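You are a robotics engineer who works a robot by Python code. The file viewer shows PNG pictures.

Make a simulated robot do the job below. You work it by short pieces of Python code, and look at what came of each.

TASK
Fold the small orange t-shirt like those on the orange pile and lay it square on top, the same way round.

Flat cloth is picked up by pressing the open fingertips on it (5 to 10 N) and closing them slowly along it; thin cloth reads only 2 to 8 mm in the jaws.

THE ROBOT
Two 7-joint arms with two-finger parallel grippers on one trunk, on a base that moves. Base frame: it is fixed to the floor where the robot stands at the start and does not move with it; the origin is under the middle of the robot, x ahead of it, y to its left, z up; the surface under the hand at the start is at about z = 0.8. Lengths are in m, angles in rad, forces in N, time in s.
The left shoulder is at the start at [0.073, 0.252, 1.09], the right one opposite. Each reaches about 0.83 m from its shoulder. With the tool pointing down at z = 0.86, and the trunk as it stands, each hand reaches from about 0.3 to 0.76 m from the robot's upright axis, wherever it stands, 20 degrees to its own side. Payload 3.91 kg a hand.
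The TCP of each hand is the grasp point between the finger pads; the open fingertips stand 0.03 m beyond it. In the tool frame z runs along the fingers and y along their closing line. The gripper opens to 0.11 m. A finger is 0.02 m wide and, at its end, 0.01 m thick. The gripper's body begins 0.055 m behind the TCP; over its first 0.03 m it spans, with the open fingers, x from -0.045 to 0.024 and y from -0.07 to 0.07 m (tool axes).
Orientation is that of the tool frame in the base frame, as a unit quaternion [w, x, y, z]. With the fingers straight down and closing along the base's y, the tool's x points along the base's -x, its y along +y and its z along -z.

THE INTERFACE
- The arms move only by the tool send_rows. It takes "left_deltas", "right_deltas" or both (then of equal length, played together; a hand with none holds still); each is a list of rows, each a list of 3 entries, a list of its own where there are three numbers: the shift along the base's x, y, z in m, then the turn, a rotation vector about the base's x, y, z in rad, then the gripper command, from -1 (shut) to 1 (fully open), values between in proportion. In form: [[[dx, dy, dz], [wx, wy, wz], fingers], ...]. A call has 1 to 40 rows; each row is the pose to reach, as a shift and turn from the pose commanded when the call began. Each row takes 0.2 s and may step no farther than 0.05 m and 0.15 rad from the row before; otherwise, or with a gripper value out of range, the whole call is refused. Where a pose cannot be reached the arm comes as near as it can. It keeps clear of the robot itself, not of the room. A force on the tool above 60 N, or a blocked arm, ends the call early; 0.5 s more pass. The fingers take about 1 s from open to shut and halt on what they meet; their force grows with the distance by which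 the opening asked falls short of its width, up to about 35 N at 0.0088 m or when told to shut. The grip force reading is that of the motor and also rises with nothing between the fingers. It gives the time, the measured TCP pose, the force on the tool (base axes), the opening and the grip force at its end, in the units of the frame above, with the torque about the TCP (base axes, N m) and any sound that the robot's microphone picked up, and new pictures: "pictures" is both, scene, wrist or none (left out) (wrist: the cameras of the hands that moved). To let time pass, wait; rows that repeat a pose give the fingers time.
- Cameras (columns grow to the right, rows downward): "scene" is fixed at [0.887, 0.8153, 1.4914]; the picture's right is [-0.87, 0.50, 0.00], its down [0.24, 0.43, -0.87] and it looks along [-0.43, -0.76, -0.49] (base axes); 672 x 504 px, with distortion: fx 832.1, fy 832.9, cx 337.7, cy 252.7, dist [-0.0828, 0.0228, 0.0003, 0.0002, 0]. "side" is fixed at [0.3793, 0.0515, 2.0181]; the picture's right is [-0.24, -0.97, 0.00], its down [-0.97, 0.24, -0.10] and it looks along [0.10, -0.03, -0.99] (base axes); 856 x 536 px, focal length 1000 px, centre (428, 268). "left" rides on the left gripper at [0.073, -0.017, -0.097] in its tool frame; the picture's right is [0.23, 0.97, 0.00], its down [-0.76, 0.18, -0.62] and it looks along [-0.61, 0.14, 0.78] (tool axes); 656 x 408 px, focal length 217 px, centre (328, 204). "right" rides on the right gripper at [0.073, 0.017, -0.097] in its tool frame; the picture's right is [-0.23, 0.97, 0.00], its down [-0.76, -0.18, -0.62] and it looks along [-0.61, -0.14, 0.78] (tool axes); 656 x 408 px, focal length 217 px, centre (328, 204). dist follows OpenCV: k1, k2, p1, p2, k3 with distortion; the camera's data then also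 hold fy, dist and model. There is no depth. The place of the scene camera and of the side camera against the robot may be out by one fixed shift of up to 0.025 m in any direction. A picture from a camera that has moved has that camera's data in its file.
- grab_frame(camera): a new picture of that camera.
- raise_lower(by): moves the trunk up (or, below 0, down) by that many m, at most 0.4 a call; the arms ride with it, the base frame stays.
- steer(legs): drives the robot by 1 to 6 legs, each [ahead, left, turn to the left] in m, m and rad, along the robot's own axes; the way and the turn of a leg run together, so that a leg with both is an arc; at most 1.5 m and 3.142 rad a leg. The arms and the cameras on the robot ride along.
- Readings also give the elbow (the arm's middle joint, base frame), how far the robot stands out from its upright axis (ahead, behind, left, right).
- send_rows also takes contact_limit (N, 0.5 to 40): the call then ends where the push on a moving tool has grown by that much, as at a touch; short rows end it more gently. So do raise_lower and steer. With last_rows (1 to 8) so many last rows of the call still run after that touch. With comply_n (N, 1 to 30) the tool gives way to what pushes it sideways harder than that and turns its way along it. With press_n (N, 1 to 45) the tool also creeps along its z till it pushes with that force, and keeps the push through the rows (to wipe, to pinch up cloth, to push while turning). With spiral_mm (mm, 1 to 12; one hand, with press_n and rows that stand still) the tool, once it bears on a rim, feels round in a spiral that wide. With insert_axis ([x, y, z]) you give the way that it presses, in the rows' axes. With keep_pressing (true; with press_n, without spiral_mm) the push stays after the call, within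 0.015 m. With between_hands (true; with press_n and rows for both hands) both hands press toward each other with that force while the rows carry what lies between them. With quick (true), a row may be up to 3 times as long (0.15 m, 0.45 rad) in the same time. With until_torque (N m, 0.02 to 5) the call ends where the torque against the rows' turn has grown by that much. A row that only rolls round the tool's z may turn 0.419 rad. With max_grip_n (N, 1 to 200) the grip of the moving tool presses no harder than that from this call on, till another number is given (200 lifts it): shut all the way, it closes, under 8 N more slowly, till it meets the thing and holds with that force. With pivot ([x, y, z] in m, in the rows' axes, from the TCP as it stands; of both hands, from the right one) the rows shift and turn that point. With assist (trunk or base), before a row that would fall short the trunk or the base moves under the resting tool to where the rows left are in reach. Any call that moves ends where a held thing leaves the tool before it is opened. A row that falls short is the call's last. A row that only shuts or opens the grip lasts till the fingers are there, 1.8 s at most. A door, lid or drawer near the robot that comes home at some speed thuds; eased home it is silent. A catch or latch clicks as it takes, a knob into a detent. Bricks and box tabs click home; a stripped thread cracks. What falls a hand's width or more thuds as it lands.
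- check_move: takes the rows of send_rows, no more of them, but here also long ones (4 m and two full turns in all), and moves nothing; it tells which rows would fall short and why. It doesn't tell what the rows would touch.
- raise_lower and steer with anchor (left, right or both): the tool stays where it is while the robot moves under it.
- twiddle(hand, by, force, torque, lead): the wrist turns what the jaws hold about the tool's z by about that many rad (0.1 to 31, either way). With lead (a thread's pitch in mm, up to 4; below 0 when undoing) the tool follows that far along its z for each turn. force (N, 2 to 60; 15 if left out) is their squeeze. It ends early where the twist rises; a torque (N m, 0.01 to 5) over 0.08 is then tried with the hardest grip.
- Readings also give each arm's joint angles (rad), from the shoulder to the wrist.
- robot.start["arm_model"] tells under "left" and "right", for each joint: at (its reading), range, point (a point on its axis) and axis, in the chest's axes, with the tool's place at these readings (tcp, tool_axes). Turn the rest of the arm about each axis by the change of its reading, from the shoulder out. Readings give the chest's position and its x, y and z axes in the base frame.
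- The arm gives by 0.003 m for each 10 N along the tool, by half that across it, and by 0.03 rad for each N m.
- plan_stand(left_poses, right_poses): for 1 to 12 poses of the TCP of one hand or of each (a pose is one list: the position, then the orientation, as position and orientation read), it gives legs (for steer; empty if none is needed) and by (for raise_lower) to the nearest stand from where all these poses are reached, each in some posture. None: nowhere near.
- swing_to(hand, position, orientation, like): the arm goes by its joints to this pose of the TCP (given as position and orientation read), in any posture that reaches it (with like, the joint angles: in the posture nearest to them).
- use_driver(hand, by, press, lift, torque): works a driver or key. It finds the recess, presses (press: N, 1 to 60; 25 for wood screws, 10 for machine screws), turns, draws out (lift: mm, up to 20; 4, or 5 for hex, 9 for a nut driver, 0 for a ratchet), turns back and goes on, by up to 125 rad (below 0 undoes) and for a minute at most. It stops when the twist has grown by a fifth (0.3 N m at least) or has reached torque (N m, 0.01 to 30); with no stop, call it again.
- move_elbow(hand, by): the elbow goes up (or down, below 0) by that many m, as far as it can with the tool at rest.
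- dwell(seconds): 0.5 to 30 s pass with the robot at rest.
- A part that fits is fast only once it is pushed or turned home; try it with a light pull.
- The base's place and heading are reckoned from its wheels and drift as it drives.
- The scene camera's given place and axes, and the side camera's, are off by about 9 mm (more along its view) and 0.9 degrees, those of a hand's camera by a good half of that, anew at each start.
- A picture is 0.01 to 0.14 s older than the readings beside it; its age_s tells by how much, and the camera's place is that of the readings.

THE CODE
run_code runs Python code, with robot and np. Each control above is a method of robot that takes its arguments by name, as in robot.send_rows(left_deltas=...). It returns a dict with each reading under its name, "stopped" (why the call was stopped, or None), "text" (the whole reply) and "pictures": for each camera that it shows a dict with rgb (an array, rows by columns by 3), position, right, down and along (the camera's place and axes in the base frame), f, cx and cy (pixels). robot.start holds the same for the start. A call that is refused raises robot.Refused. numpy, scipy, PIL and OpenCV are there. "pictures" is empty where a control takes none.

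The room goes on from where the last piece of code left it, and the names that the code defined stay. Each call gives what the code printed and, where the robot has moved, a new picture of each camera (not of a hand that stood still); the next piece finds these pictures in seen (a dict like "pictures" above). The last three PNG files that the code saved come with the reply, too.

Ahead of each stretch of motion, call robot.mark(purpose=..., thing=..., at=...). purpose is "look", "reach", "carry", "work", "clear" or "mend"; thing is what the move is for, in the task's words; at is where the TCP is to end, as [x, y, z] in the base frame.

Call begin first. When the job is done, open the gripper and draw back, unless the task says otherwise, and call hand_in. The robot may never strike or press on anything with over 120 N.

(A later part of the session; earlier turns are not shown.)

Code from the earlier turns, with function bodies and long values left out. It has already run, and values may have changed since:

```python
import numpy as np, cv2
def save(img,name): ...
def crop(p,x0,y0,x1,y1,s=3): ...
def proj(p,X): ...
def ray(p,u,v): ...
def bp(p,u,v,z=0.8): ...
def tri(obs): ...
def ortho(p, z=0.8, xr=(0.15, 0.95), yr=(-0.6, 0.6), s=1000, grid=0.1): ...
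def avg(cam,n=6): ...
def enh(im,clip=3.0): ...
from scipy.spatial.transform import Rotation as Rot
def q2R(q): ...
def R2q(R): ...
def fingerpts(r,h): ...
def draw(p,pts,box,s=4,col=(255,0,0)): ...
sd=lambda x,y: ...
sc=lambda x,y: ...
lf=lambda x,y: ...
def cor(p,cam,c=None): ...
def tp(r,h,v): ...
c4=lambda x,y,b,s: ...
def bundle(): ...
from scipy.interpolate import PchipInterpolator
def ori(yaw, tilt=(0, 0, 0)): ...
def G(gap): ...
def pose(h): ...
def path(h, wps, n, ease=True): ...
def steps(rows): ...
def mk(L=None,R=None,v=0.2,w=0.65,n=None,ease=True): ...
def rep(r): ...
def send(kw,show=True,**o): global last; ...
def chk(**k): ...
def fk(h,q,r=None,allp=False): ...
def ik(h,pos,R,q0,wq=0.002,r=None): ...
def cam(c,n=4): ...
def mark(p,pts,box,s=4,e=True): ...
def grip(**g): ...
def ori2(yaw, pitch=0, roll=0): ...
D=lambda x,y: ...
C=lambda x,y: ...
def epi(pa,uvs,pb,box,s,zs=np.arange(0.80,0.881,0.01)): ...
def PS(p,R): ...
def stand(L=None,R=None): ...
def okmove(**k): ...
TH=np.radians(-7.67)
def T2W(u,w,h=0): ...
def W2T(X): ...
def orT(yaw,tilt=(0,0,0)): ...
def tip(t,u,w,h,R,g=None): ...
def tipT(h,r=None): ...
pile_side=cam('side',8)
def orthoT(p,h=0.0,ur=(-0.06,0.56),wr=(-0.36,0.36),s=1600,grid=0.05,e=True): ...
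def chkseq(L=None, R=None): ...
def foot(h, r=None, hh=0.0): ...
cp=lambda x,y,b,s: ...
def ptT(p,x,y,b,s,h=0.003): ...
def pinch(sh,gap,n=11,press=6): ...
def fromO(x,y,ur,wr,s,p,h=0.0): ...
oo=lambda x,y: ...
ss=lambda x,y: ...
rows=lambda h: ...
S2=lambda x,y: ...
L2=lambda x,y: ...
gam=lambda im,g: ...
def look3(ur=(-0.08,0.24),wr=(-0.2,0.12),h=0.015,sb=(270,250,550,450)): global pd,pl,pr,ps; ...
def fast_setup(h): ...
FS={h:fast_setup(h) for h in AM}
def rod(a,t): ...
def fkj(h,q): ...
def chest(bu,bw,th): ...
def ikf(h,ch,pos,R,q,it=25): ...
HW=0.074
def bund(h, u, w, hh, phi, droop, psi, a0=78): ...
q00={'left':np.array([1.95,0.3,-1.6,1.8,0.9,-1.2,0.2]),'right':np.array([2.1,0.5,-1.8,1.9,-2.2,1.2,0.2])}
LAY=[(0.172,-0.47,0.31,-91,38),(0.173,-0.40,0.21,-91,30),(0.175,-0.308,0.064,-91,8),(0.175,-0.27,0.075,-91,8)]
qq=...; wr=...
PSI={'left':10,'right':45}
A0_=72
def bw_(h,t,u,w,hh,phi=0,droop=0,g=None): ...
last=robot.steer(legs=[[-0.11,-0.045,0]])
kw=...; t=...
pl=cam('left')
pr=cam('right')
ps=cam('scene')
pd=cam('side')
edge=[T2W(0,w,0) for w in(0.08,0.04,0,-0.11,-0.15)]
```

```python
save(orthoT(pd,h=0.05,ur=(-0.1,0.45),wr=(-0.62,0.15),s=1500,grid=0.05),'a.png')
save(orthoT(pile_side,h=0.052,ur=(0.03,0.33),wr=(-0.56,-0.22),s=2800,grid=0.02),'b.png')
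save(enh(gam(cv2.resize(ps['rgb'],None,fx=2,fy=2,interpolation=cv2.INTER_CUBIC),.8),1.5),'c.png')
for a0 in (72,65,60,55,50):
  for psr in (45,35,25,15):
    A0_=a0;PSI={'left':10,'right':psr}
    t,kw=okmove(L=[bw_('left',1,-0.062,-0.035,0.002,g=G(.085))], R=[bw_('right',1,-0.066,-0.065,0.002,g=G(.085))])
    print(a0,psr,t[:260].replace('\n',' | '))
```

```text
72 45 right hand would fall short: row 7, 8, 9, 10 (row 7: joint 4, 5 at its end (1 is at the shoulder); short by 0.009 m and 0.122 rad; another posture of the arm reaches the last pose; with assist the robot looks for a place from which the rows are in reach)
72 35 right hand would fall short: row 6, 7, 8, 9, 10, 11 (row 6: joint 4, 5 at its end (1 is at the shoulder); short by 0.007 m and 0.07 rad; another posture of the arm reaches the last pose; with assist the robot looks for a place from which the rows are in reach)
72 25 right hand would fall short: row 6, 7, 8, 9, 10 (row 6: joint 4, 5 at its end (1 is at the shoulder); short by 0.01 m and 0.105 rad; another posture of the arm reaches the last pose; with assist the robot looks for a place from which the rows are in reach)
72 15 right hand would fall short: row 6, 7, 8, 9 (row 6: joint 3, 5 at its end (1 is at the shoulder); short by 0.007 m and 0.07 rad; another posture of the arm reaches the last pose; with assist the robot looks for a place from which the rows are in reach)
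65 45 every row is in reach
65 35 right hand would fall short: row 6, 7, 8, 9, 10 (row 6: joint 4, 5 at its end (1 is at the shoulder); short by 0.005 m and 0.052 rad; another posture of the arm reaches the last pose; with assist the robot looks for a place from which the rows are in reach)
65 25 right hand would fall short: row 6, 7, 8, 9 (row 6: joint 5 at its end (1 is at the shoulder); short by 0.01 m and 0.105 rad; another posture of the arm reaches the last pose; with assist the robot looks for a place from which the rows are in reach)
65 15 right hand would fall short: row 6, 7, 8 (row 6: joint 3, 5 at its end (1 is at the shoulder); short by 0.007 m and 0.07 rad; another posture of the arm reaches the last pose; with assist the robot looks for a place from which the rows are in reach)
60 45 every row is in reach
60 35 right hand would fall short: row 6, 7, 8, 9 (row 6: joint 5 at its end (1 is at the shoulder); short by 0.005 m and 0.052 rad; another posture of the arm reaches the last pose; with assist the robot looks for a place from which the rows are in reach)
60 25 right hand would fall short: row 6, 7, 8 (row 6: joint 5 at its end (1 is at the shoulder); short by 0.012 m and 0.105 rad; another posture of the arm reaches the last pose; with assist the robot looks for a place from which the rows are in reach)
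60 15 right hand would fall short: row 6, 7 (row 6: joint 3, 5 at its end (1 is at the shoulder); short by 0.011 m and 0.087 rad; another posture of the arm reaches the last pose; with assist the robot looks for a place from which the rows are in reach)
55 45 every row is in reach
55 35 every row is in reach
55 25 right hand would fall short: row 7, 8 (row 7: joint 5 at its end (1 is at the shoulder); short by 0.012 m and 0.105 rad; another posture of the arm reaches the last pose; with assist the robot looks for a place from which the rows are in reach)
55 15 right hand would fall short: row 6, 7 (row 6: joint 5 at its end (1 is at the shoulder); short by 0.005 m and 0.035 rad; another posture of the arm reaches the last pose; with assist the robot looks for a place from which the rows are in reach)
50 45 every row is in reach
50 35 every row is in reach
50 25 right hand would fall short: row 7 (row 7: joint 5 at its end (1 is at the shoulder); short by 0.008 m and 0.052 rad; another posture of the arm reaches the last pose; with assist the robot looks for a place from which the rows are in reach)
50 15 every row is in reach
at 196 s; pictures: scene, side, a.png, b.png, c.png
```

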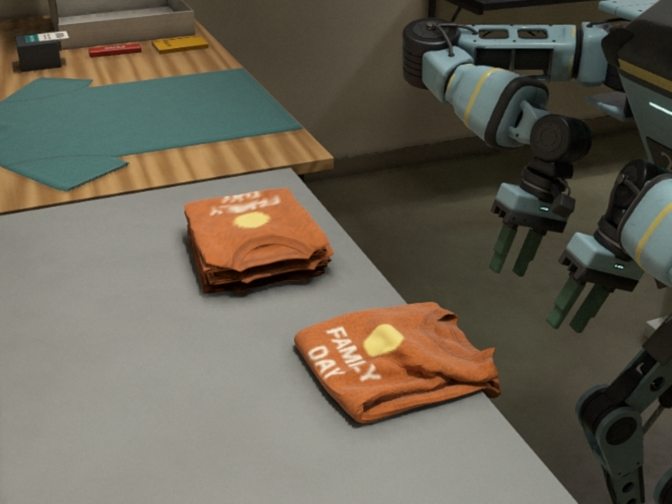

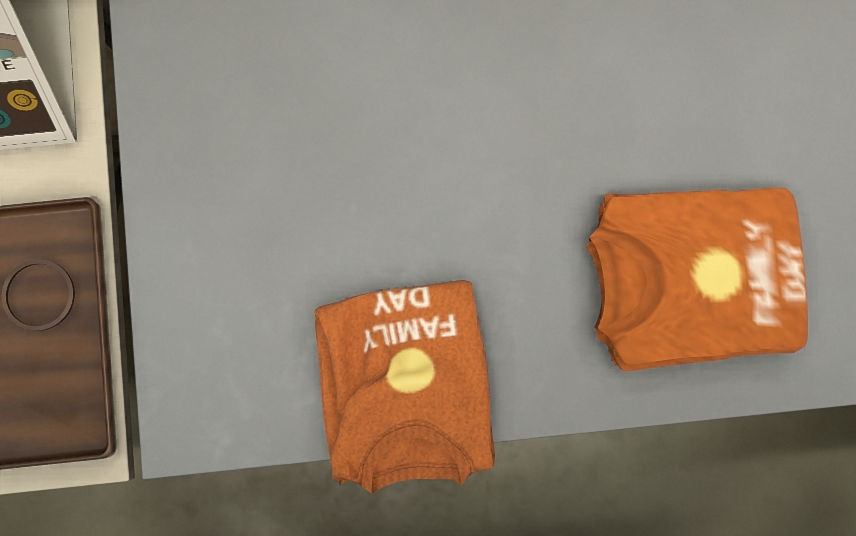

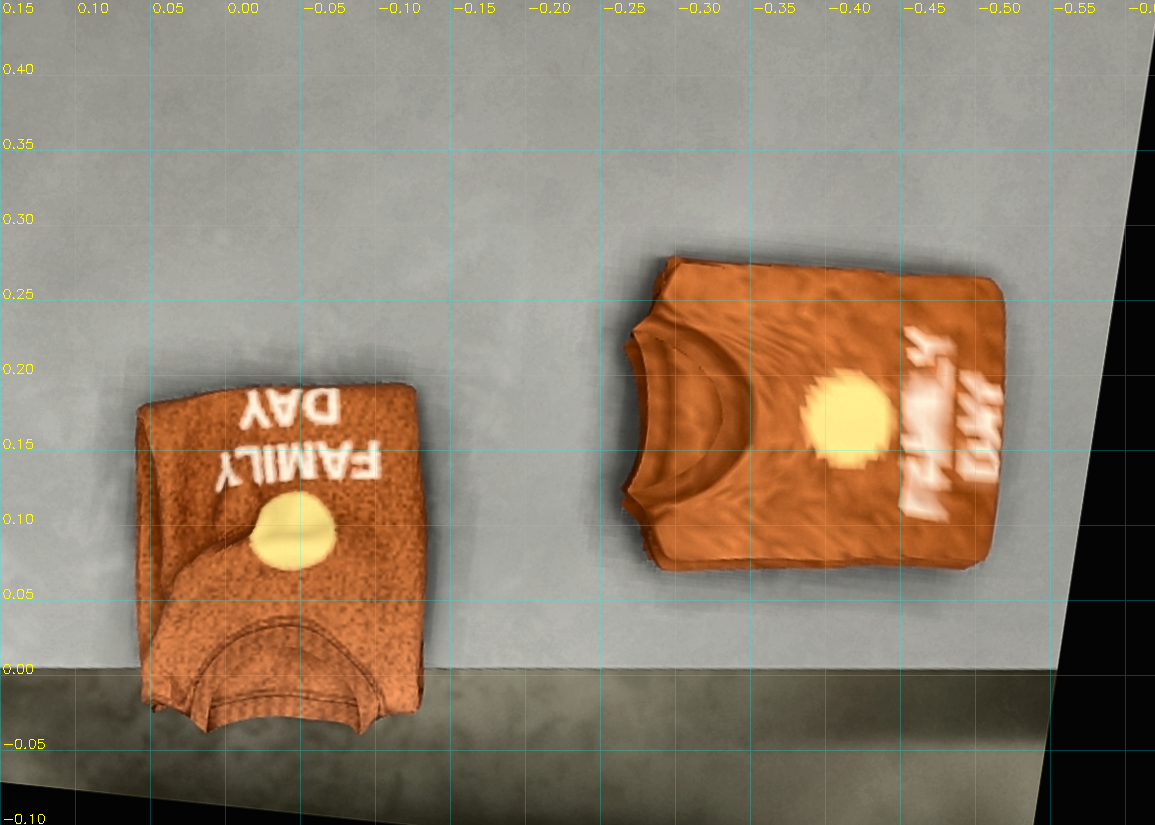

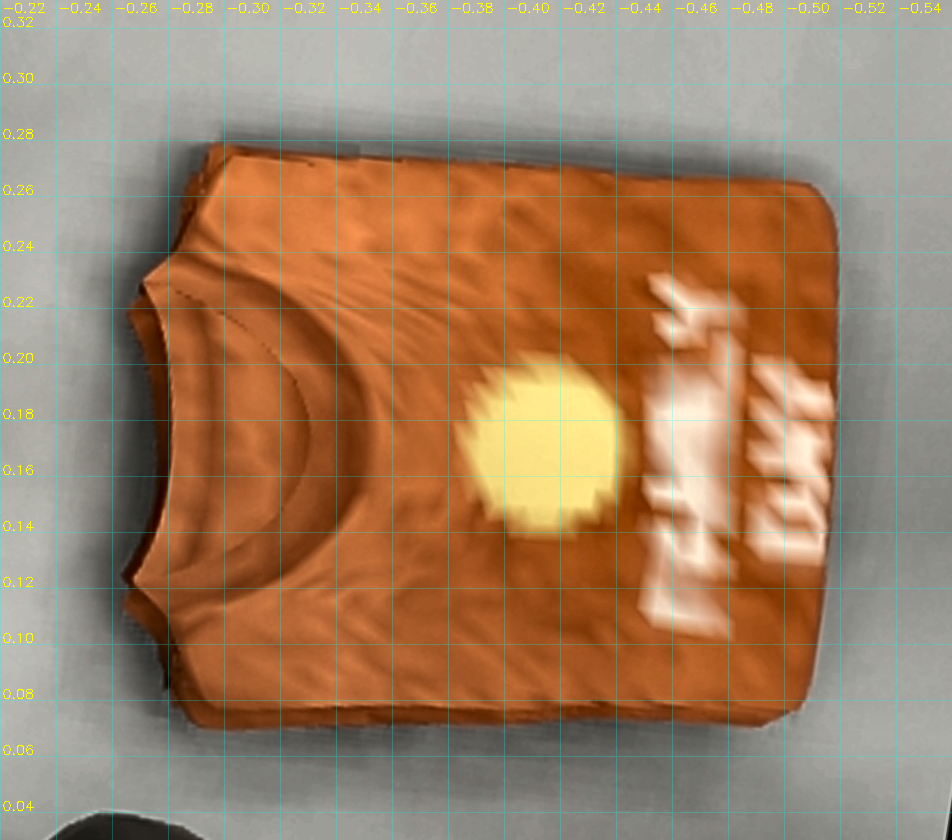

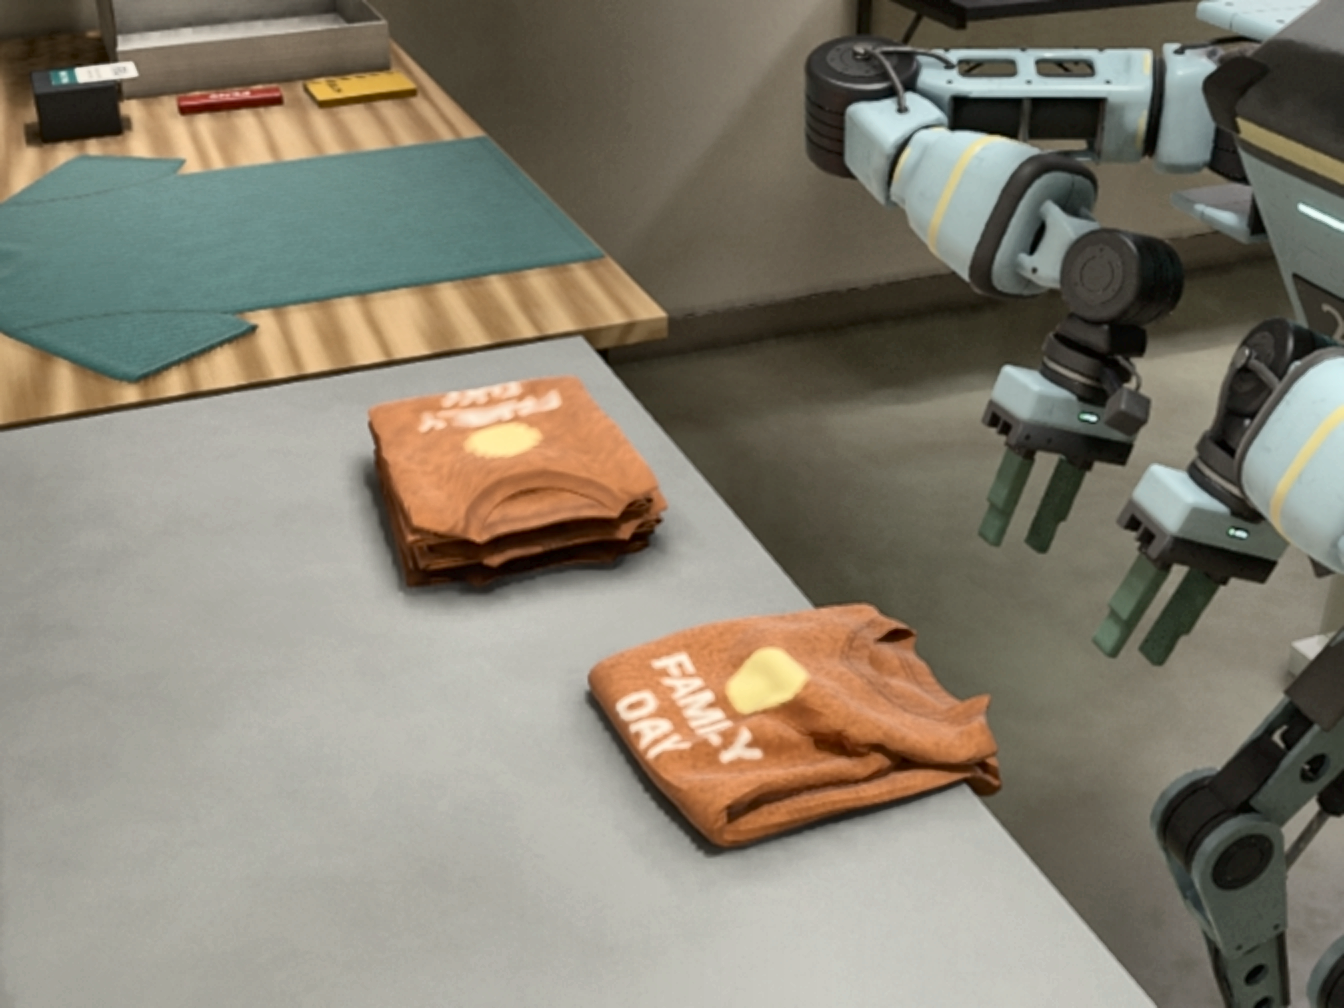

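```python
def basenow():
    import re
    m=re.search(r'robot x, y, heading: \[(.*?)\]',last['text']);x,y,a=map(float,m.group(1).split(','))
    return np.array([x,y,0.]),Rot.from_euler('z',a)
def emu(p,R,stand):
    if stand is None: return p,R
    b=T2W(stand[0],stand[1]);b[2]=0;Rb=Rot.from_euler('z',TH+np.radians(stand[2]))
    bn,Rn=basenow();M=Rn*Rb.inv()
    return bn+M.apply(p-b),M*R
def seqcheck(seq,a0,psi):
    # seq: list of (u,w,h,phi,droop,stand,nsub)
    kw={}
    for h in('left','right'):
        p0,r0=pose(h);pp,rp=p0,r0;rows=[]
        for (u,w,hh,phi,dr,st,ns) in seq:
            p,R=emu(*bund(h,u,w,hh,phi,dr,psi[h],a0),st)
            for k in range(1,ns+1):
                s=k/ns;pi=pp+(p-pp)*s;Ri=Rot.from_rotvec((R*rp.inv()).as_rotvec()*s)*rp
                rows.append([(pi-p0).tolist(),(Ri*r0.inv()).as_rotvec().tolist(),0.0])
            pp,rp=p,R
        kw[h+'_deltas']=rows
    return robot.check_move(**kw)['text']
def SEQ(st):
    return [(-0.064,-0.035,0.0,0,0,None,6),(-0.008,-0.035,0.006,0,0,None,2),(0.03,-0.035,0.10,0,10,None,2),(0.10,-0.035,0.19,0,25,None,2),(0.13,-0.035,0.31,0,38,None,2),
      (0.172,-0.47,0.31,-91,38,st,8),(0.173,-0.40,0.21,-91,30,st,3),(0.175,-0.308,0.064,-91,8,st,4),(0.175,-0.25,0.075,-91,8,st,2),(0.175,-0.21,0.14,-91,8,st,2)]
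for a0,pl_,pr_ in [(65,10,45),(65,10,52),(60,10,45),(60,0,45),(55,10,45),(55,10,35)]:
  for st in [(-0.32,-0.015,-34),(-0.36,-0.0,-34),(-0.36,-0.08,-30)]:
    try: t=seqcheck(SEQ(st),a0,{'left':pl_,'right':pr_})
    except robot.Refused as e: t='REF '+str(e)
    print(a0,pl_,pr_,st,t[:420].replace('\n',' | '))
```

```text
65 10 45 (-0.32, -0.015, -34) left hand would fall short: row 21, 22 (row 21: the arm would meet the robot's body; short by 0.014 m and 0.087 rad; another posture of the arm reaches the last pose; with assist the robot looks for a place from which the rows are in reach)
65 10 45 (-0.36, -0.0, -34) left hand would fall short: row 19, 20, 21, 22, 23 (row 19: the arm would meet the robot's body; short by 0.006 m and 0.035 rad; another posture of the arm reaches the last pose; with assist the robot looks for a place from which the rows are in reach)
65 10 45 (-0.36, -0.08, -30) left hand would fall short: row 22 (row 22: the arm would meet the robot's body; short by 0.012 m and 0.105 rad; another posture of the arm reaches the last pose; with assist the robot looks for a place from which the rows are in reach) | right hand would fall short: row 33 (row 33: the arm would meet the robot's body; short by 0.029 m and 0.0 rad; no clear posture reaches the last pose from here; it does with the base
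65 10 52 (-0.32, -0.015, -34) left hand would fall short: row 21, 22 (row 21: the arm would meet the robot's body; short by 0.014 m and 0.087 rad; another posture of the arm reaches the last pose; with assist the robot looks for a place from which the rows are in reach)
65 10 52 (-0.36, -0.0, -34) left hand would fall short: row 19, 20, 21, 22, 23 (row 19: the arm would meet the robot's body; short by 0.006 m and 0.035 rad; another posture of the arm reaches the last pose; with assist the robot looks for a place from which the rows are in reach)
65 10 52 (-0.36, -0.08, -30) left hand would fall short: row 22 (row 22: the arm would meet the robot's body; short by 0.012 m and 0.105 rad; another posture of the arm reaches the last pose; with assist the robot looks for a place from which the rows are in reach)
60 10 45 (-0.32, -0.015, -34) left hand would fall short: row 19, 20, 21, 22, 23 (row 19: the arm would meet the robot's body; short by 0.008 m and 0.052 rad; another posture of the arm reaches the last pose; with assist the robot looks for a place from which the rows are in reach)
60 10 45 (-0.36, -0.0, -34) left hand would fall short: row 18, 19, 20, 21, 22, 23 (row 18: the arm would meet the robot's body; short by 0.014 m and 0.087 rad; another posture of the arm reaches the last pose; with assist the robot looks for a place from which the rows are in reach)
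60 10 45 (-0.36, -0.08, -30) left hand would fall short: row 20, 21, 22 (row 20: the arm would meet the robot's body; short by 0.007 m and 0.052 rad; another posture of the arm reaches the last pose; with assist the robot looks for a place from which the rows are in reach) | right hand would fall short: row 33 (row 33: the arm would meet the robot's body; short by 0.01 m and 0.0 rad; no clear posture reaches the last pose from here; it does with t
60 0 45 (-0.32, -0.015, -34) left hand would fall short: row 19, 20, 21, 22, 23 (row 19: the arm is stretched; short by 0.009 m and 0.07 rad; another posture of the arm reaches the last pose; with assist the robot looks for a place from which the rows are in reach)
60 0 45 (-0.36, -0.0, -34) left hand would fall short: row 18, 19, 20, 21, 22, 23, 24 (row 18: the arm would meet the robot's body; short by 0.012 m and 0.07 rad; another posture of the arm reaches the last pose; with assist the robot looks for a place from which the rows are in reach)
60 0 45 (-0.36, -0.08, -30) left hand would fall short: row 20, 21, 22, 23 (row 20: the arm is stretched; short by 0.016 m and 0.14 rad; another posture of the arm reaches the last pose; with assist the robot looks for a place from which the rows are in reach) | right hand would fall short: row 33 (row 33: the arm would meet the robot's body; short by 0.01 m and 0.0 rad; no clear posture reaches the last pose from here; it does with the base 0.0 
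55 10 45 (-0.32, -0.015, -34) left hand would fall short: row 17, 18, 19, 20, 21, 22, 23 (row 17: the arm would meet the robot's body; short by 0.006 m and 0.035 rad; another posture of the arm reaches the last pose; with assist the robot looks for a place from which the rows are in reach)
55 10 45 (-0.36, -0.0, -34) left hand would fall short: row 17, 18, 19, 20, 21, 22, 23, 24 (row 17: the arm is stretched; short by 0.022 m and 0.14 rad; another posture of the arm reaches the last pose; with assist the robot looks for a place from which the rows are in reach)
55 10 45 (-0.36, -0.08, -30) left hand would fall short: row 18, 19, 20, 21, 22, 23 (row 18: the arm would meet the robot's body; short by 0.009 m and 0.07 rad; another posture of the arm reaches the last pose; with assist the robot looks for a place from which the rows are in reach) | right hand would fall short: row 33 (row 33: the arm would meet the robot's body; short by 0.018 m and 0.0 rad; no clear posture reaches the last pose from here; it
55 10 35 (-0.32, -0.015, -34) left hand would fall short: row 17, 18, 19, 20, 21, 22, 23 (row 17: the arm would meet the robot's body; short by 0.006 m and 0.035 rad; another posture of the arm reaches the last pose; with assist the robot looks for a place from which the rows are in reach) | right hand would fall short: row 5, 6 (row 5: joint 5 at its end (1 is at the shoulder); short by 0.004 m and 0.035 rad; the last pose is in reach with the tru
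55 10 35 (-0.36, -0.0, -34) left hand would fall short: row 17, 18, 19, 20, 21, 22, 23, 24 (row 17: the arm is stretched; short by 0.022 m and 0.14 rad; another posture of the arm reaches the last pose; with assist the robot looks for a place from which the rows are in reach) | right hand would fall short: row 5, 6 (row 5: joint 5 at its end (1 is at the shoulder); short by 0.004 m and 0.035 rad; the last pose is in reach with the trunk moved by 
55 10 35 (-0.36, -0.08, -30) left hand would fall short: row 18, 19, 20, 21, 22, 23 (row 18: the arm would meet the robot's body; short by 0.009 m and 0.07 rad; another posture of the arm reaches the last pose; with assist the robot looks for a place from which the rows are in reach) | right hand would fall short: row 5, 6, 33 (row 5: joint 5 at its end (1 is at the shoulder); short by 0.004 m and 0.035 rad; no clear posture reaches the last pose
at 196 s; pictures: scene, side
```

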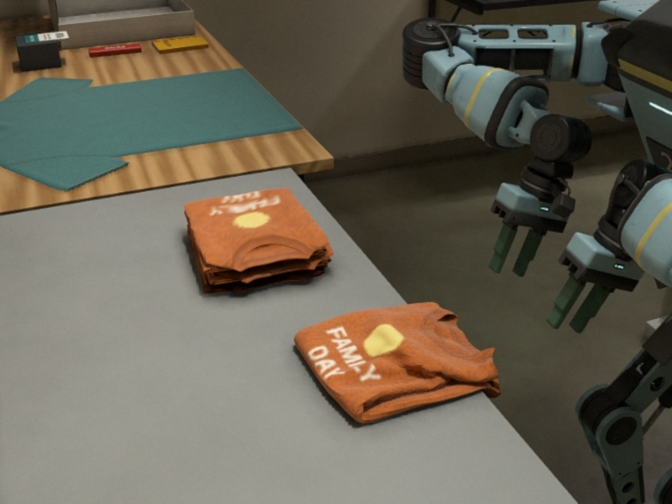

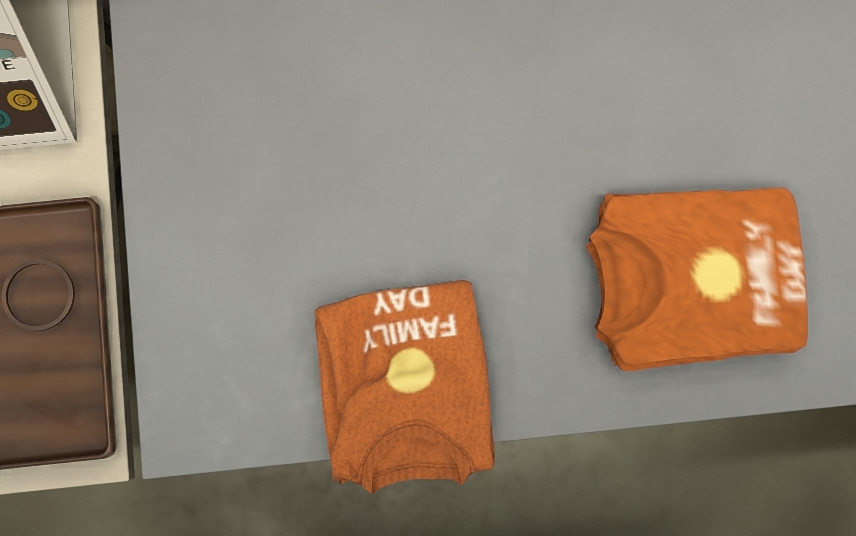

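```python
def seqcheck(seq,a0,psi):
    kw={}
    for h in('left','right'):
        p0,r0=pose(h);pp,rp=p0,r0;rows=[]
        for (u,w,hh,phi,dr,st,ns) in seq:
            p,R=emu(*bund(h,u,w,hh,phi,dr,psi[h],a0[h]),st)
            for k in range(1,ns+1):
                s=k/ns;pi=pp+(p-pp)*s;Ri=Rot.from_rotvec((R*rp.inv()).as_rotvec()*s)*rp
                rows.append([(pi-p0).tolist(),(Ri*r0.inv()).as_rotvec().tolist(),0.0])
            pp,rp=p,R
        kw[h+'_deltas']=rows
    return robot.check_move(**kw)['text']
def SEQ(st,dr=30):
    return [(-0.064,-0.035,0.0,0,0,None,6),(-0.008,-0.035,0.006,0,0,None,2),(0.03,-0.035,0.10,0,10,None,2),(0.10,-0.035,0.19,0,22,None,2),(0.13,-0.035,0.28,0,dr,None,2),
      (0.172,-0.49,0.28,-91,dr,st,8),(0.172,-0.485,0.24,-91,dr,st,1),(0.173,-0.41,0.17,-91,22,st,2),(0.175,-0.308,0.066,-91,4,st,4),(0.175,-0.26,0.075,-91,4,st,2),(0.175,-0.24,0.14,-91,4,st,2)]
import re
def short(t):
    if 'every row' in t: return 'OK'
    return ' | '.join(re.sub(r'\(row \d+: (.*?); short by (.*?);.*',r'\1 \2',l).replace(' hand would fall short: row','') for l in t.split('\n') if 'short' in l)
for aL,pl_ in [(72,10),(72,20),(78,15)]:
  for st in [(-0.30,-0.02,-34),(-0.30,-0.06,-34),(-0.30,-0.06,-25),(-0.32,-0.05,-40),(-0.32,-0.10,-20),(-0.30,0.0,-45)]:
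    try: t=seqcheck(SEQ(st),{'left':aL,'right':65},{'left':pl_,'right':45})
    except robot.Refused as e: t='REF short '+str(e)
    print(aL,pl_,st,short(t)[:300])
```

```text
72 10 (-0.3, -0.02, -34) OK
72 10 (-0.3, -0.06, -34) right 33 the arm would meet the robot's body 0.034 m and 0.0 rad
72 10 (-0.3, -0.06, -25) OK
72 10 (-0.32, -0.05, -40) right 33 the arm would meet the robot's body 0.023 m and 0.0 rad
72 10 (-0.32, -0.1, -20) right 33 the arm would meet the robot's body 0.017 m and 0.0 rad
72 10 (-0.3, 0.0, -45) OK
72 20 (-0.3, -0.02, -34) OK
72 20 (-0.3, -0.06, -34) right 33 the arm would meet the robot's body 0.034 m and 0.0 rad
72 20 (-0.3, -0.06, -25) OK
72 20 (-0.32, -0.05, -40) right 33 the arm would meet the robot's body 0.023 m and 0.0 rad
72 20 (-0.32, -0.1, -20) right 33 the arm would meet the robot's body 0.017 m and 0.0 rad
72 20 (-0.3, 0.0, -45) OK
78 15 (-0.3, -0.02, -34) OK
78 15 (-0.3, -0.06, -34) right 33 the arm would meet the robot's body 0.034 m and 0.0 rad
78 15 (-0.3, -0.06, -25) OK
78 15 (-0.32, -0.05, -40) right 33 the arm would meet the robot's body 0.023 m and 0.0 rad
78 15 (-0.32, -0.1, -20) right 33 the arm would meet the robot's body 0.017 m and 0.0 rad
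78 15 (-0.3, 0.0, -45) OK
at 196 s; pictures: scene, side
```

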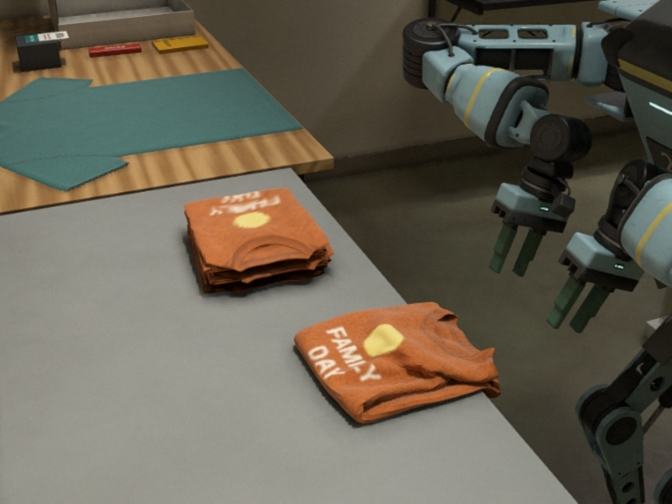

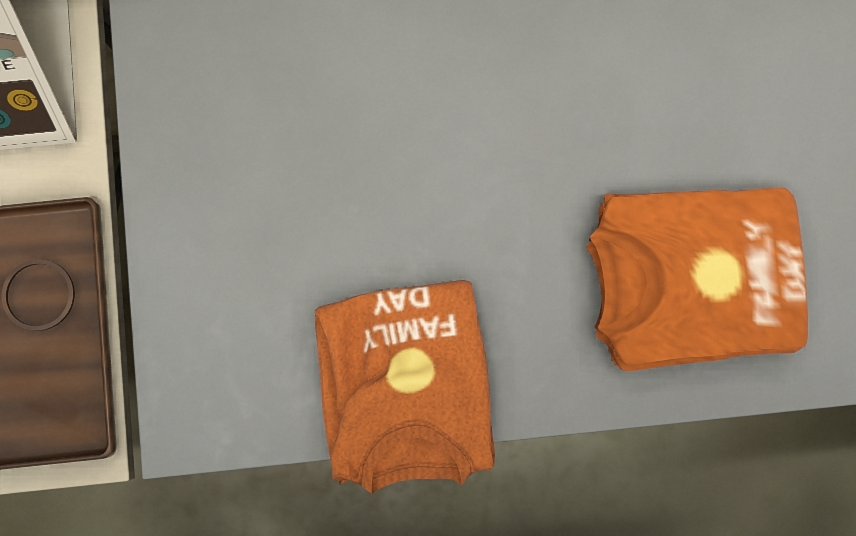

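```python
PSI={'left':10,'right':45};A0={'left':72,'right':65}
def bw_(h,t,u,w,hh,phi=0,droop=0,g=None):
    p,R=bund(h,u,w,hh,phi,droop,PSI[h],A0[h]);return (t,p,R,g)
L=[bw_('left',1,-0.062,-0.043,0.002,g=G(.10))];R=[bw_('right',1,-0.064,-0.075,0.002,g=G(.10))]
t,kw=okmove(L=L,R=R);print(t,len(kw['left_deltas']))
if 'every row' in t:
    robot.mark(purpose='reach',thing='folded orange t-shirt (collar end corners)',at=bw_('left',1,-0.006,-0.035,0.006)[1].tolist())
    send(kw);print(tipT('left'),tipT('right'))
    pl=cam('left');pr=cam('right');ps=cam('scene');pd=cam('side')
    save(np.hstack([enh(gam(crop(pl,180,0,520,290,3),.7),2),enh(gam(crop(pr,140,0,480,290,3),.8),2)]),'a.png');save(enh(gam(crop(ps,380,240,620,440,5),.7),2),'b.png')
    save(orthoT(pd,h=0.01,ur=(-0.16,0.12),wr=(-0.24,0.12),s=2800,grid=0.02),'c.png')
```

```text
every row is in reach 11
t 199.1 stopped None
left [0.2204 0.1575 0.811 ] F [0.3, 0.0, 0.1] gap 0.1 gf 0.0 q [2.019, 0.101, -2.283, 2.121, 0.234, -2.005, 0.845]
right [ 0.2008 -0.0356  0.8145] F [-0.1, 0.1, 0.3] gap 0.0998 gf 0.0 q [0.948, 0.948, -0.962, 2.264, -2.824, 0.572, -0.969]
["left joints allow a turn about the tool's z of: [4.189, -2.094]", "right joints allow a turn about the tool's z of: [4.014, -2.094]"]
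[-0.0617  0.0307  0.0018] [-0.0643 -0.149   0.0018]
at 199 s; pictures: scene, right, left, side, b.png, c.png
```

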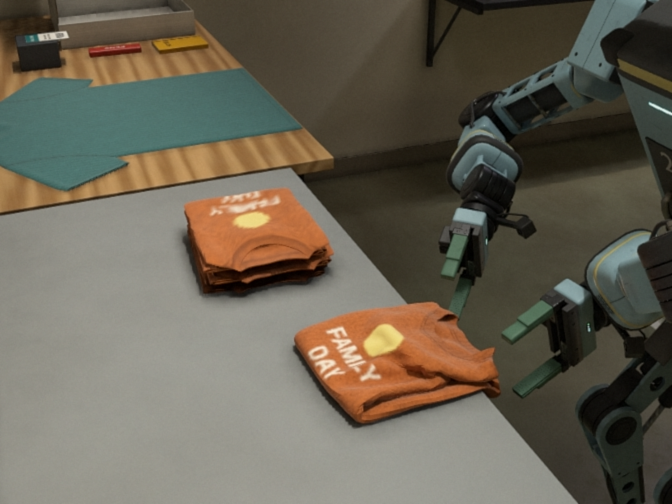

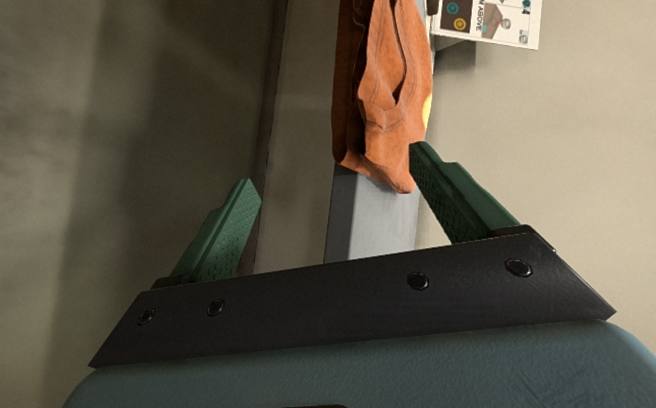

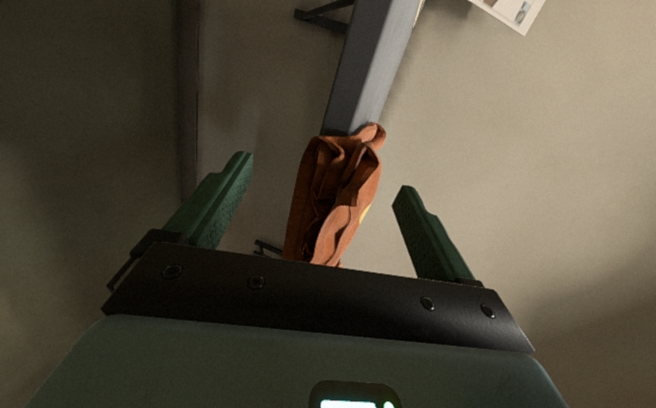

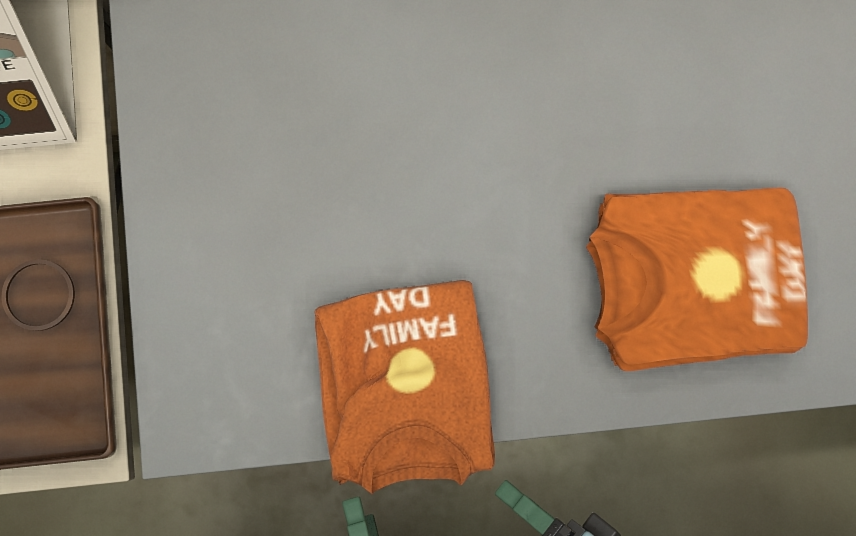

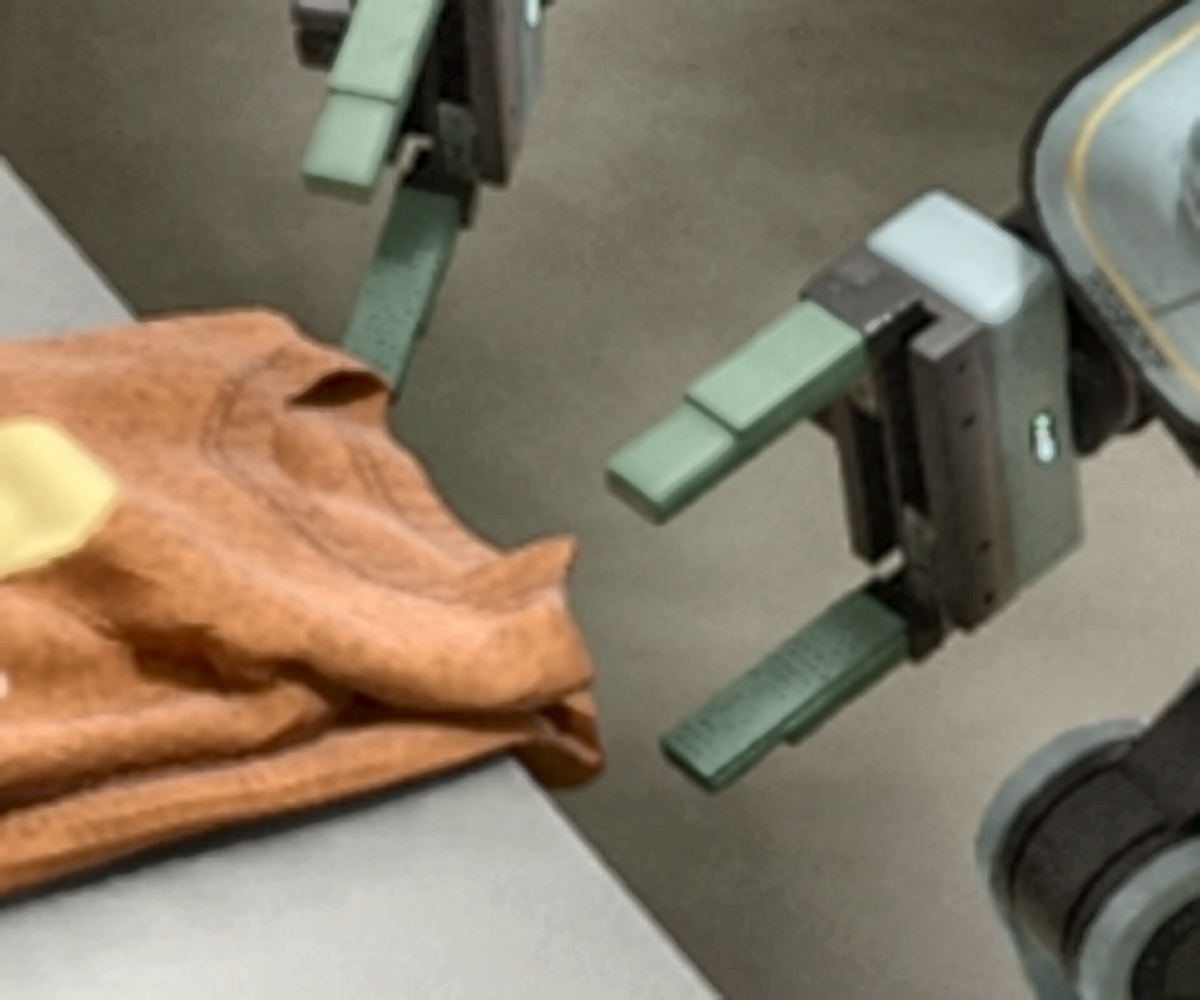

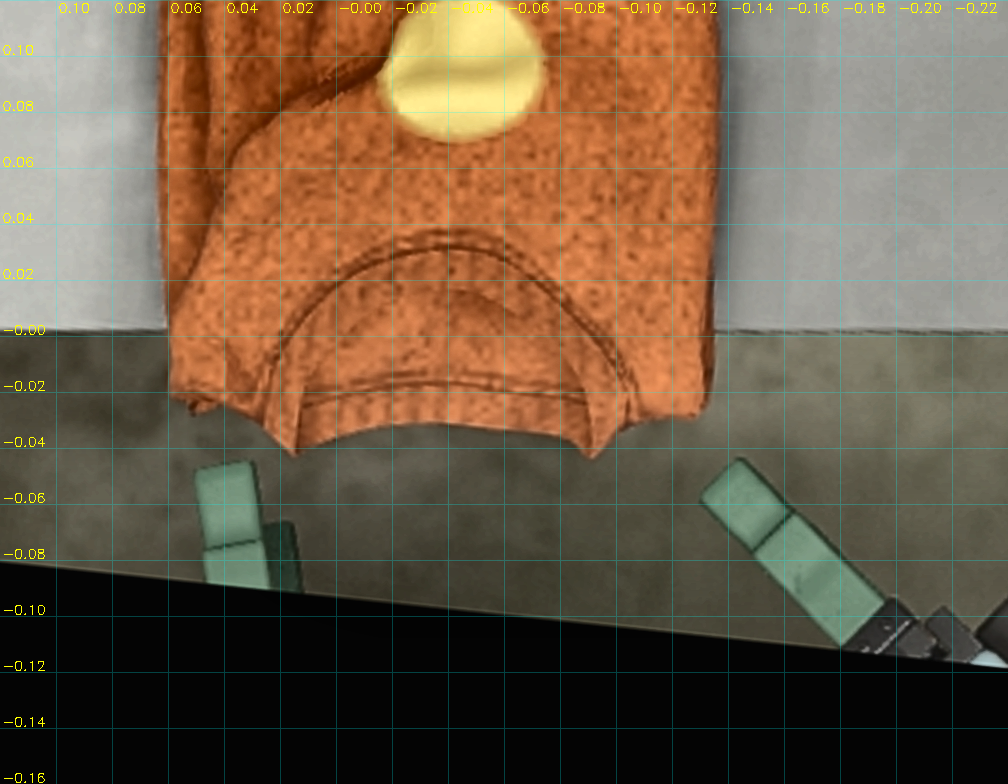

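```python
def ov(p,box,s,lines,g=.7):
    im=enh(gam(crop(p,*box,s),g),2).copy()
    for pts,col in lines:
        uv=proj(p,np.array(pts)); uv=((uv-np.array(box[:2])+0.5)*s-0.5)
        for a in uv:
            if np.isfinite(a).all() and abs(a).max()<5000: cv2.circle(im,tuple(int(round(x)) for x in a),2,col,-1)
    return im
ws=np.arange(-0.24,0.2,0.01)
edge=[([T2W(0,w,0) for w in ws],(0,255,255)),([T2W(0,w,-0.025) for w in ws],(0,255,0))]
def fp(h):
    g=last[h+'_finger_gap'] if h+'_finger_gap' in last else 0.1
    return [tp(last,h,[x,sy*g/2,0.03]) for x in(-.01,.01) for sy in(-1,1)]
tgL=[T2W(-0.006,0.039,0.006)];tgR=[T2W(-0.012,-0.109,0.006)]
a=ov(pl,(220,70,440,280),5,edge+[(fp('left'),(255,0,255)),(tgL,(255,0,0))])
b=ov(pr,(230,20,450,230),5,edge+[(fp('right'),(255,0,255)),(tgR,(255,0,0))],.8)
save(a,'a.png');save(b,'b.png')
```

```text
at 199 s; pictures: a.png, b.png
```

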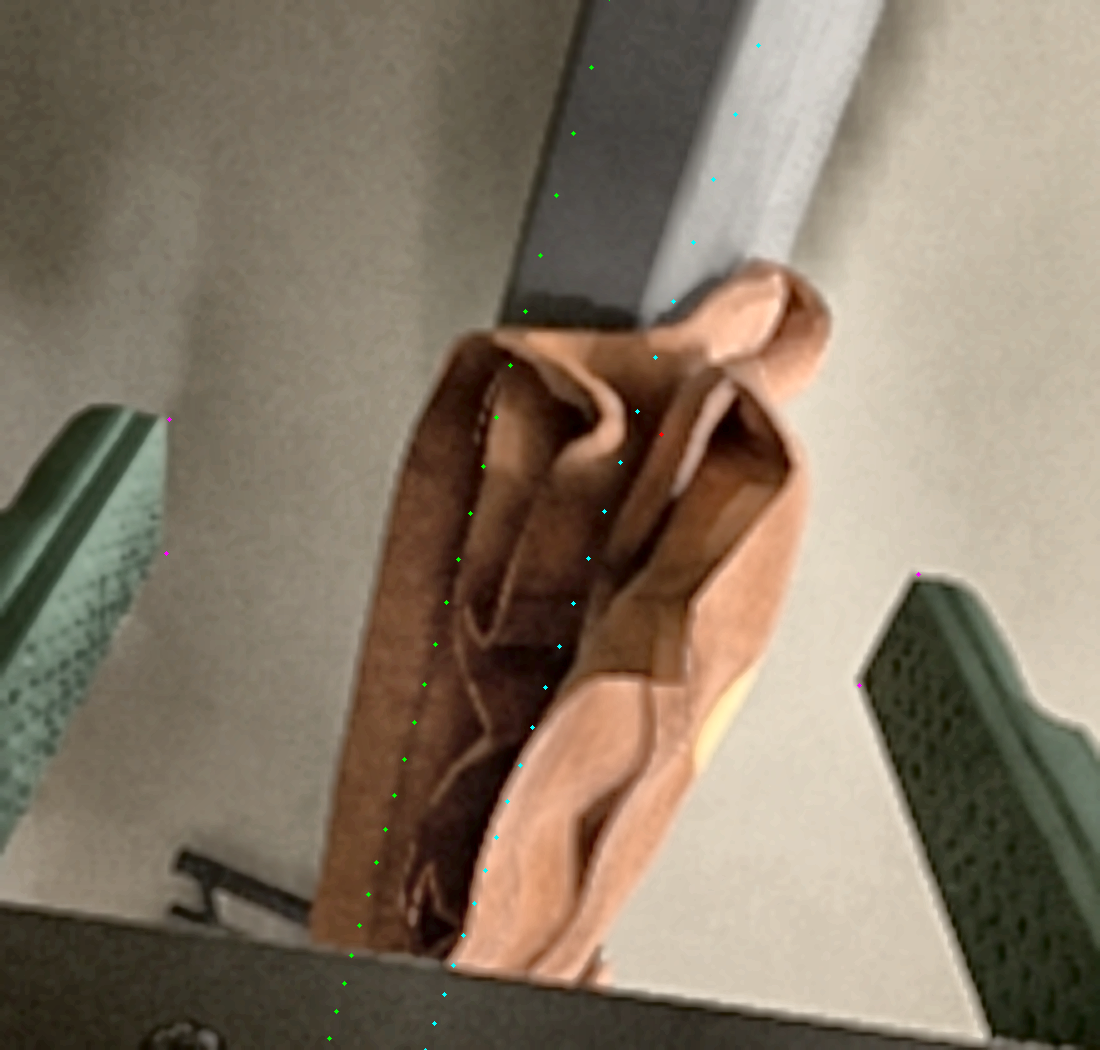

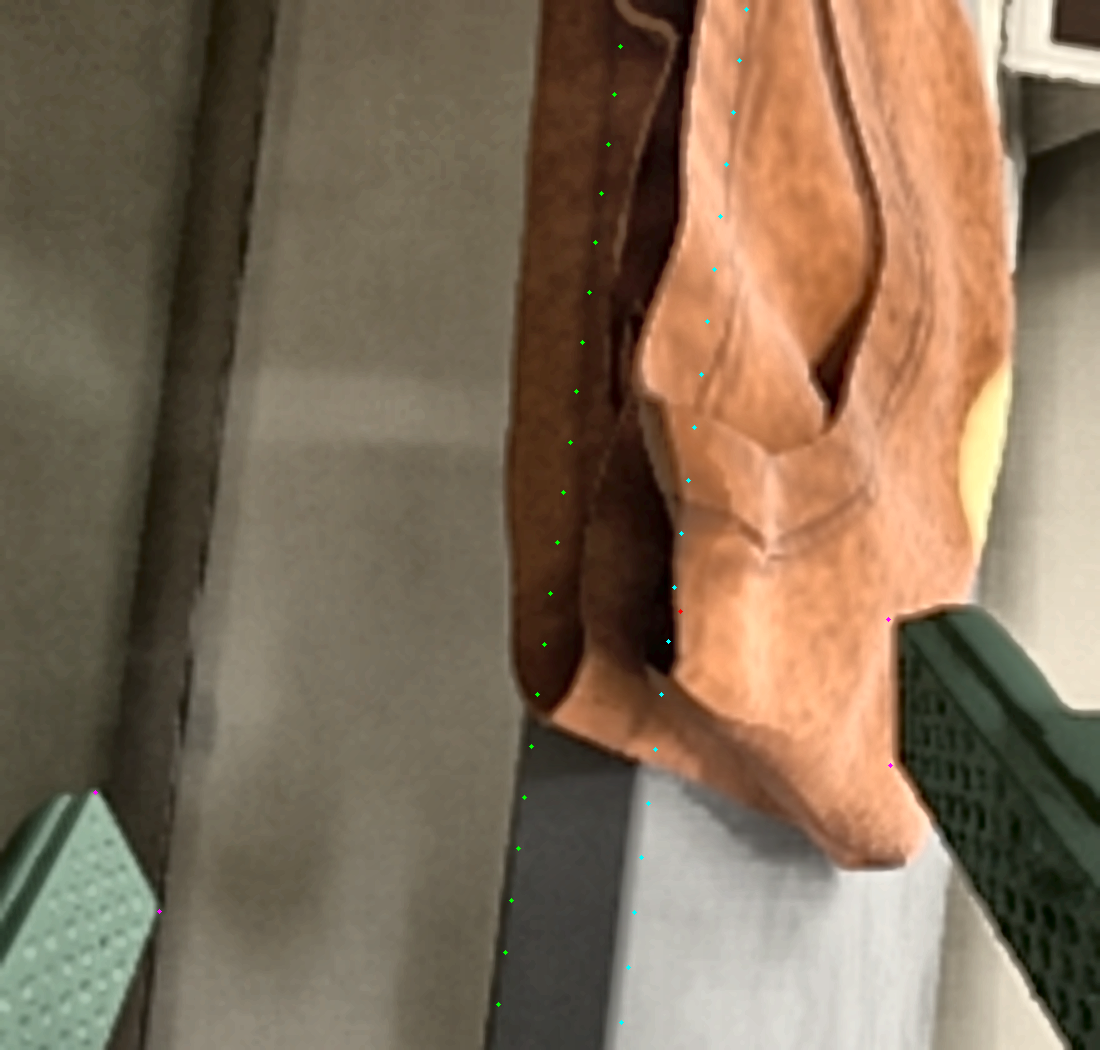

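```python
pd=cam('side',8)
def fo(h,g=0.1):
    out=[]
    for sy in(-1,1):
        out+= [tp(last,h,[x,sy*(g/2+d),0.03]) for x in(-.01,.01) for d in(0,0.01)]
    return out
a=ov(pd,(320,425,560,536),7,edge[:1]+[(fo('left')+fo('right'),(255,0,255))],.8)
save(a,'a.png')
for h in('left','right'): print([W2T(x).round(4).tolist() for x in fo(h)])
```

```text
[[-0.0751, 0.0181, -0.0458], [-0.0781, 0.0176, -0.0553], [-0.0786, 0.0378, -0.0458], [-0.0816, 0.0373, -0.0553], [-0.0449, 0.0235, 0.0494], [-0.0418, 0.024, 0.0589], [-0.0483, 0.0432, 0.0494], [-0.0453, 0.0437, 0.0589]]
[[-0.0721, -0.171, -0.0435], [-0.0751, -0.174, -0.0525], [-0.0863, -0.1569, -0.0435], [-0.0893, -0.1599, -0.0526], [-0.0424, -0.141, 0.0471], [-0.0394, -0.138, 0.0562], [-0.0565, -0.1269, 0.0471], [-0.0536, -0.1239, 0.0562]]
at 199 s; pictures: a.png
```

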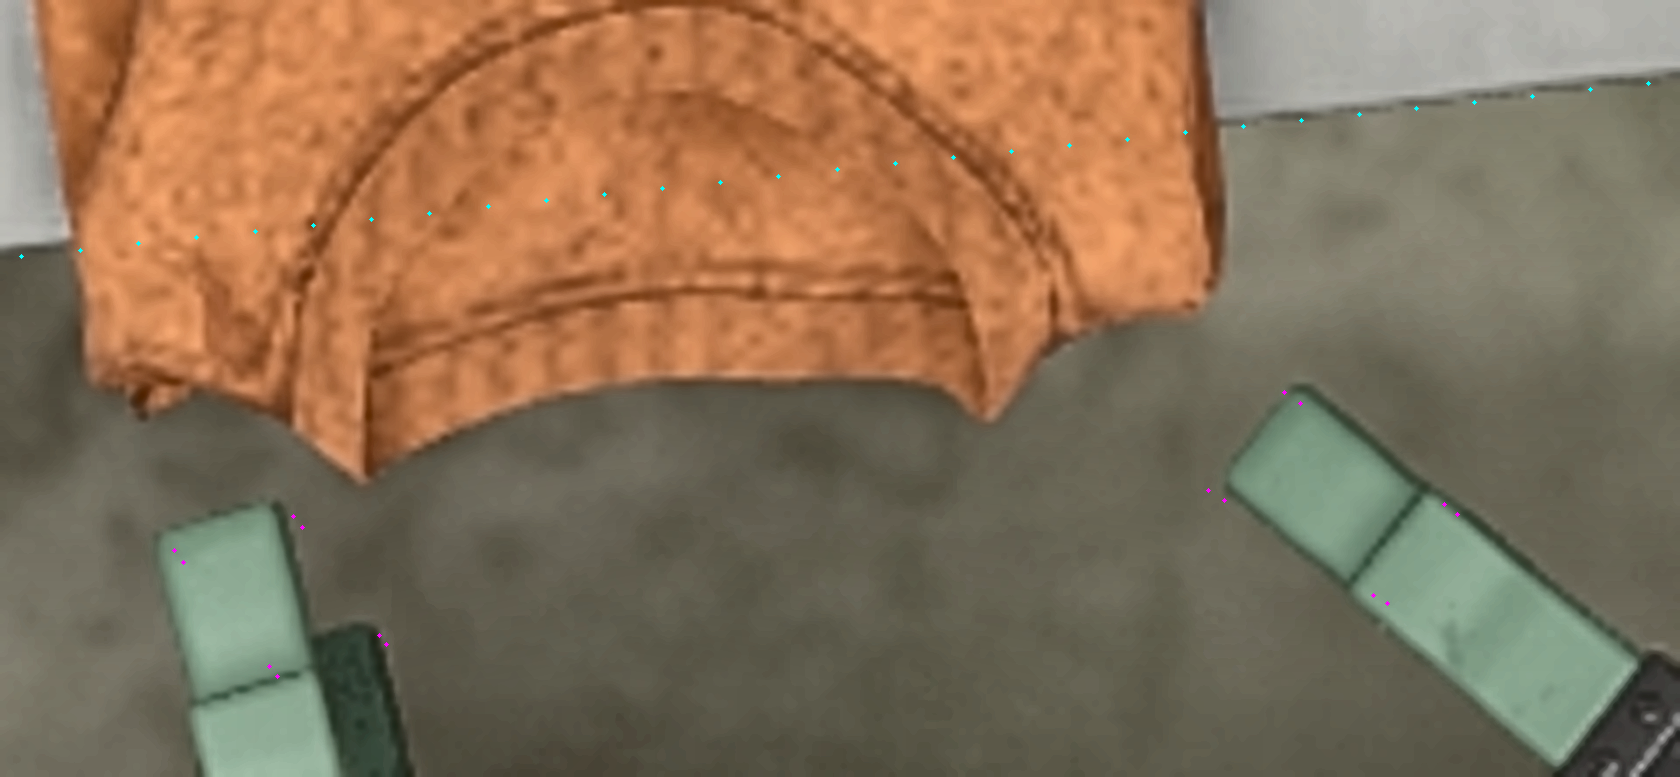

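```python
WC=-0.0365
def grasprows(h,ul):
    p0,r0=pose(h);R=bund(h,0,0,0,0,0,PSI[h],A0[h])[1];wl=WC+(HW if h=='left' else -HW)
    tcp=lambda u,w,hh,g:T2W(u,w,hh)-R.apply([0,-g/2,0.03])
    s0=W2T(tp(last,h,[0,-0.05,0.03]))
    ts=[0,5,7,10,14];
    Us=PchipInterpolator([0,2.5,5.5,14],[s0[0],(s0[0]+ul)/2,ul,ul]);Ws=PchipInterpolator([0,2.5,5.5,14],[s0[1],(s0[1]+wl)/2,wl,wl])
    Hs=PchipInterpolator([0,5,10,14],[s0[2],-0.042,0.002,0.003]);Gs=PchipInterpolator([-1,0,5,10,14],[0.1,0.1,0.094,0.05,0.008])
    rows=[]
    for k in range(1,15):
        p=tcp(float(Us(k)),float(Ws(k)),float(Hs(k)),float(Gs(k)))
        rows.append([(p-p0).tolist(),(R*r0.inv()).as_rotvec().tolist(),G(float(Gs(k-1)))])
    rows.append([rows[-1][0],rows[-1][1],-1.0]);rows.append([rows[-1][0],rows[-1][1],-1.0])
    return rows
kw={'left_deltas':grasprows('left',-0.007),'right_deltas':grasprows('right',-0.0125)}
t=robot.check_move(**kw)['text'];print(t)
if 'every row' in t:
    send(kw);print(tipT('left'),tipT('right'))
    pl=cam('left');pr=cam('right');ps=cam('scene');pd=cam('side')
    save(np.hstack([enh(gam(crop(pl,220,70,440,280,4),.7),2),enh(gam(crop(pr,220,60,440,270,4),.8),2)]),'a.png');save(enh(gam(crop(ps,280,260,580,440,5),.7),2),'b.png')
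    save(orthoT(pd,h=0.015,ur=(-0.1,0.24),wr=(-0.2,0.12),s=2800,grid=0.02),'c.png')
```

```text
every row is in reach
t 202.8 stopped None
left [0.2769 0.1573 0.8168] F [0.9, -0.1, 1.5] gap 0.008 gf 29.0 q [2.08, 0.157, -2.274, 2.014, 0.239, -1.82, 0.789]
right [ 0.2588 -0.0027  0.8208] F [0.5, 1.0, 2.4] gap 0.0073 gf 26.4 q [1.023, 0.73, -0.913, 2.098, -2.684, 0.66, -1.155]
["left joints allow a turn about the tool's z of: [4.189, -3.84]", "right joints allow a turn about the tool's z of: [3.142, -2.094]"]
[-0.0058  0.0381  0.0075] [-0.0112 -0.1086  0.0083]
at 205 s; pictures: scene, right, left, side, a.png, b.png, c.png
```

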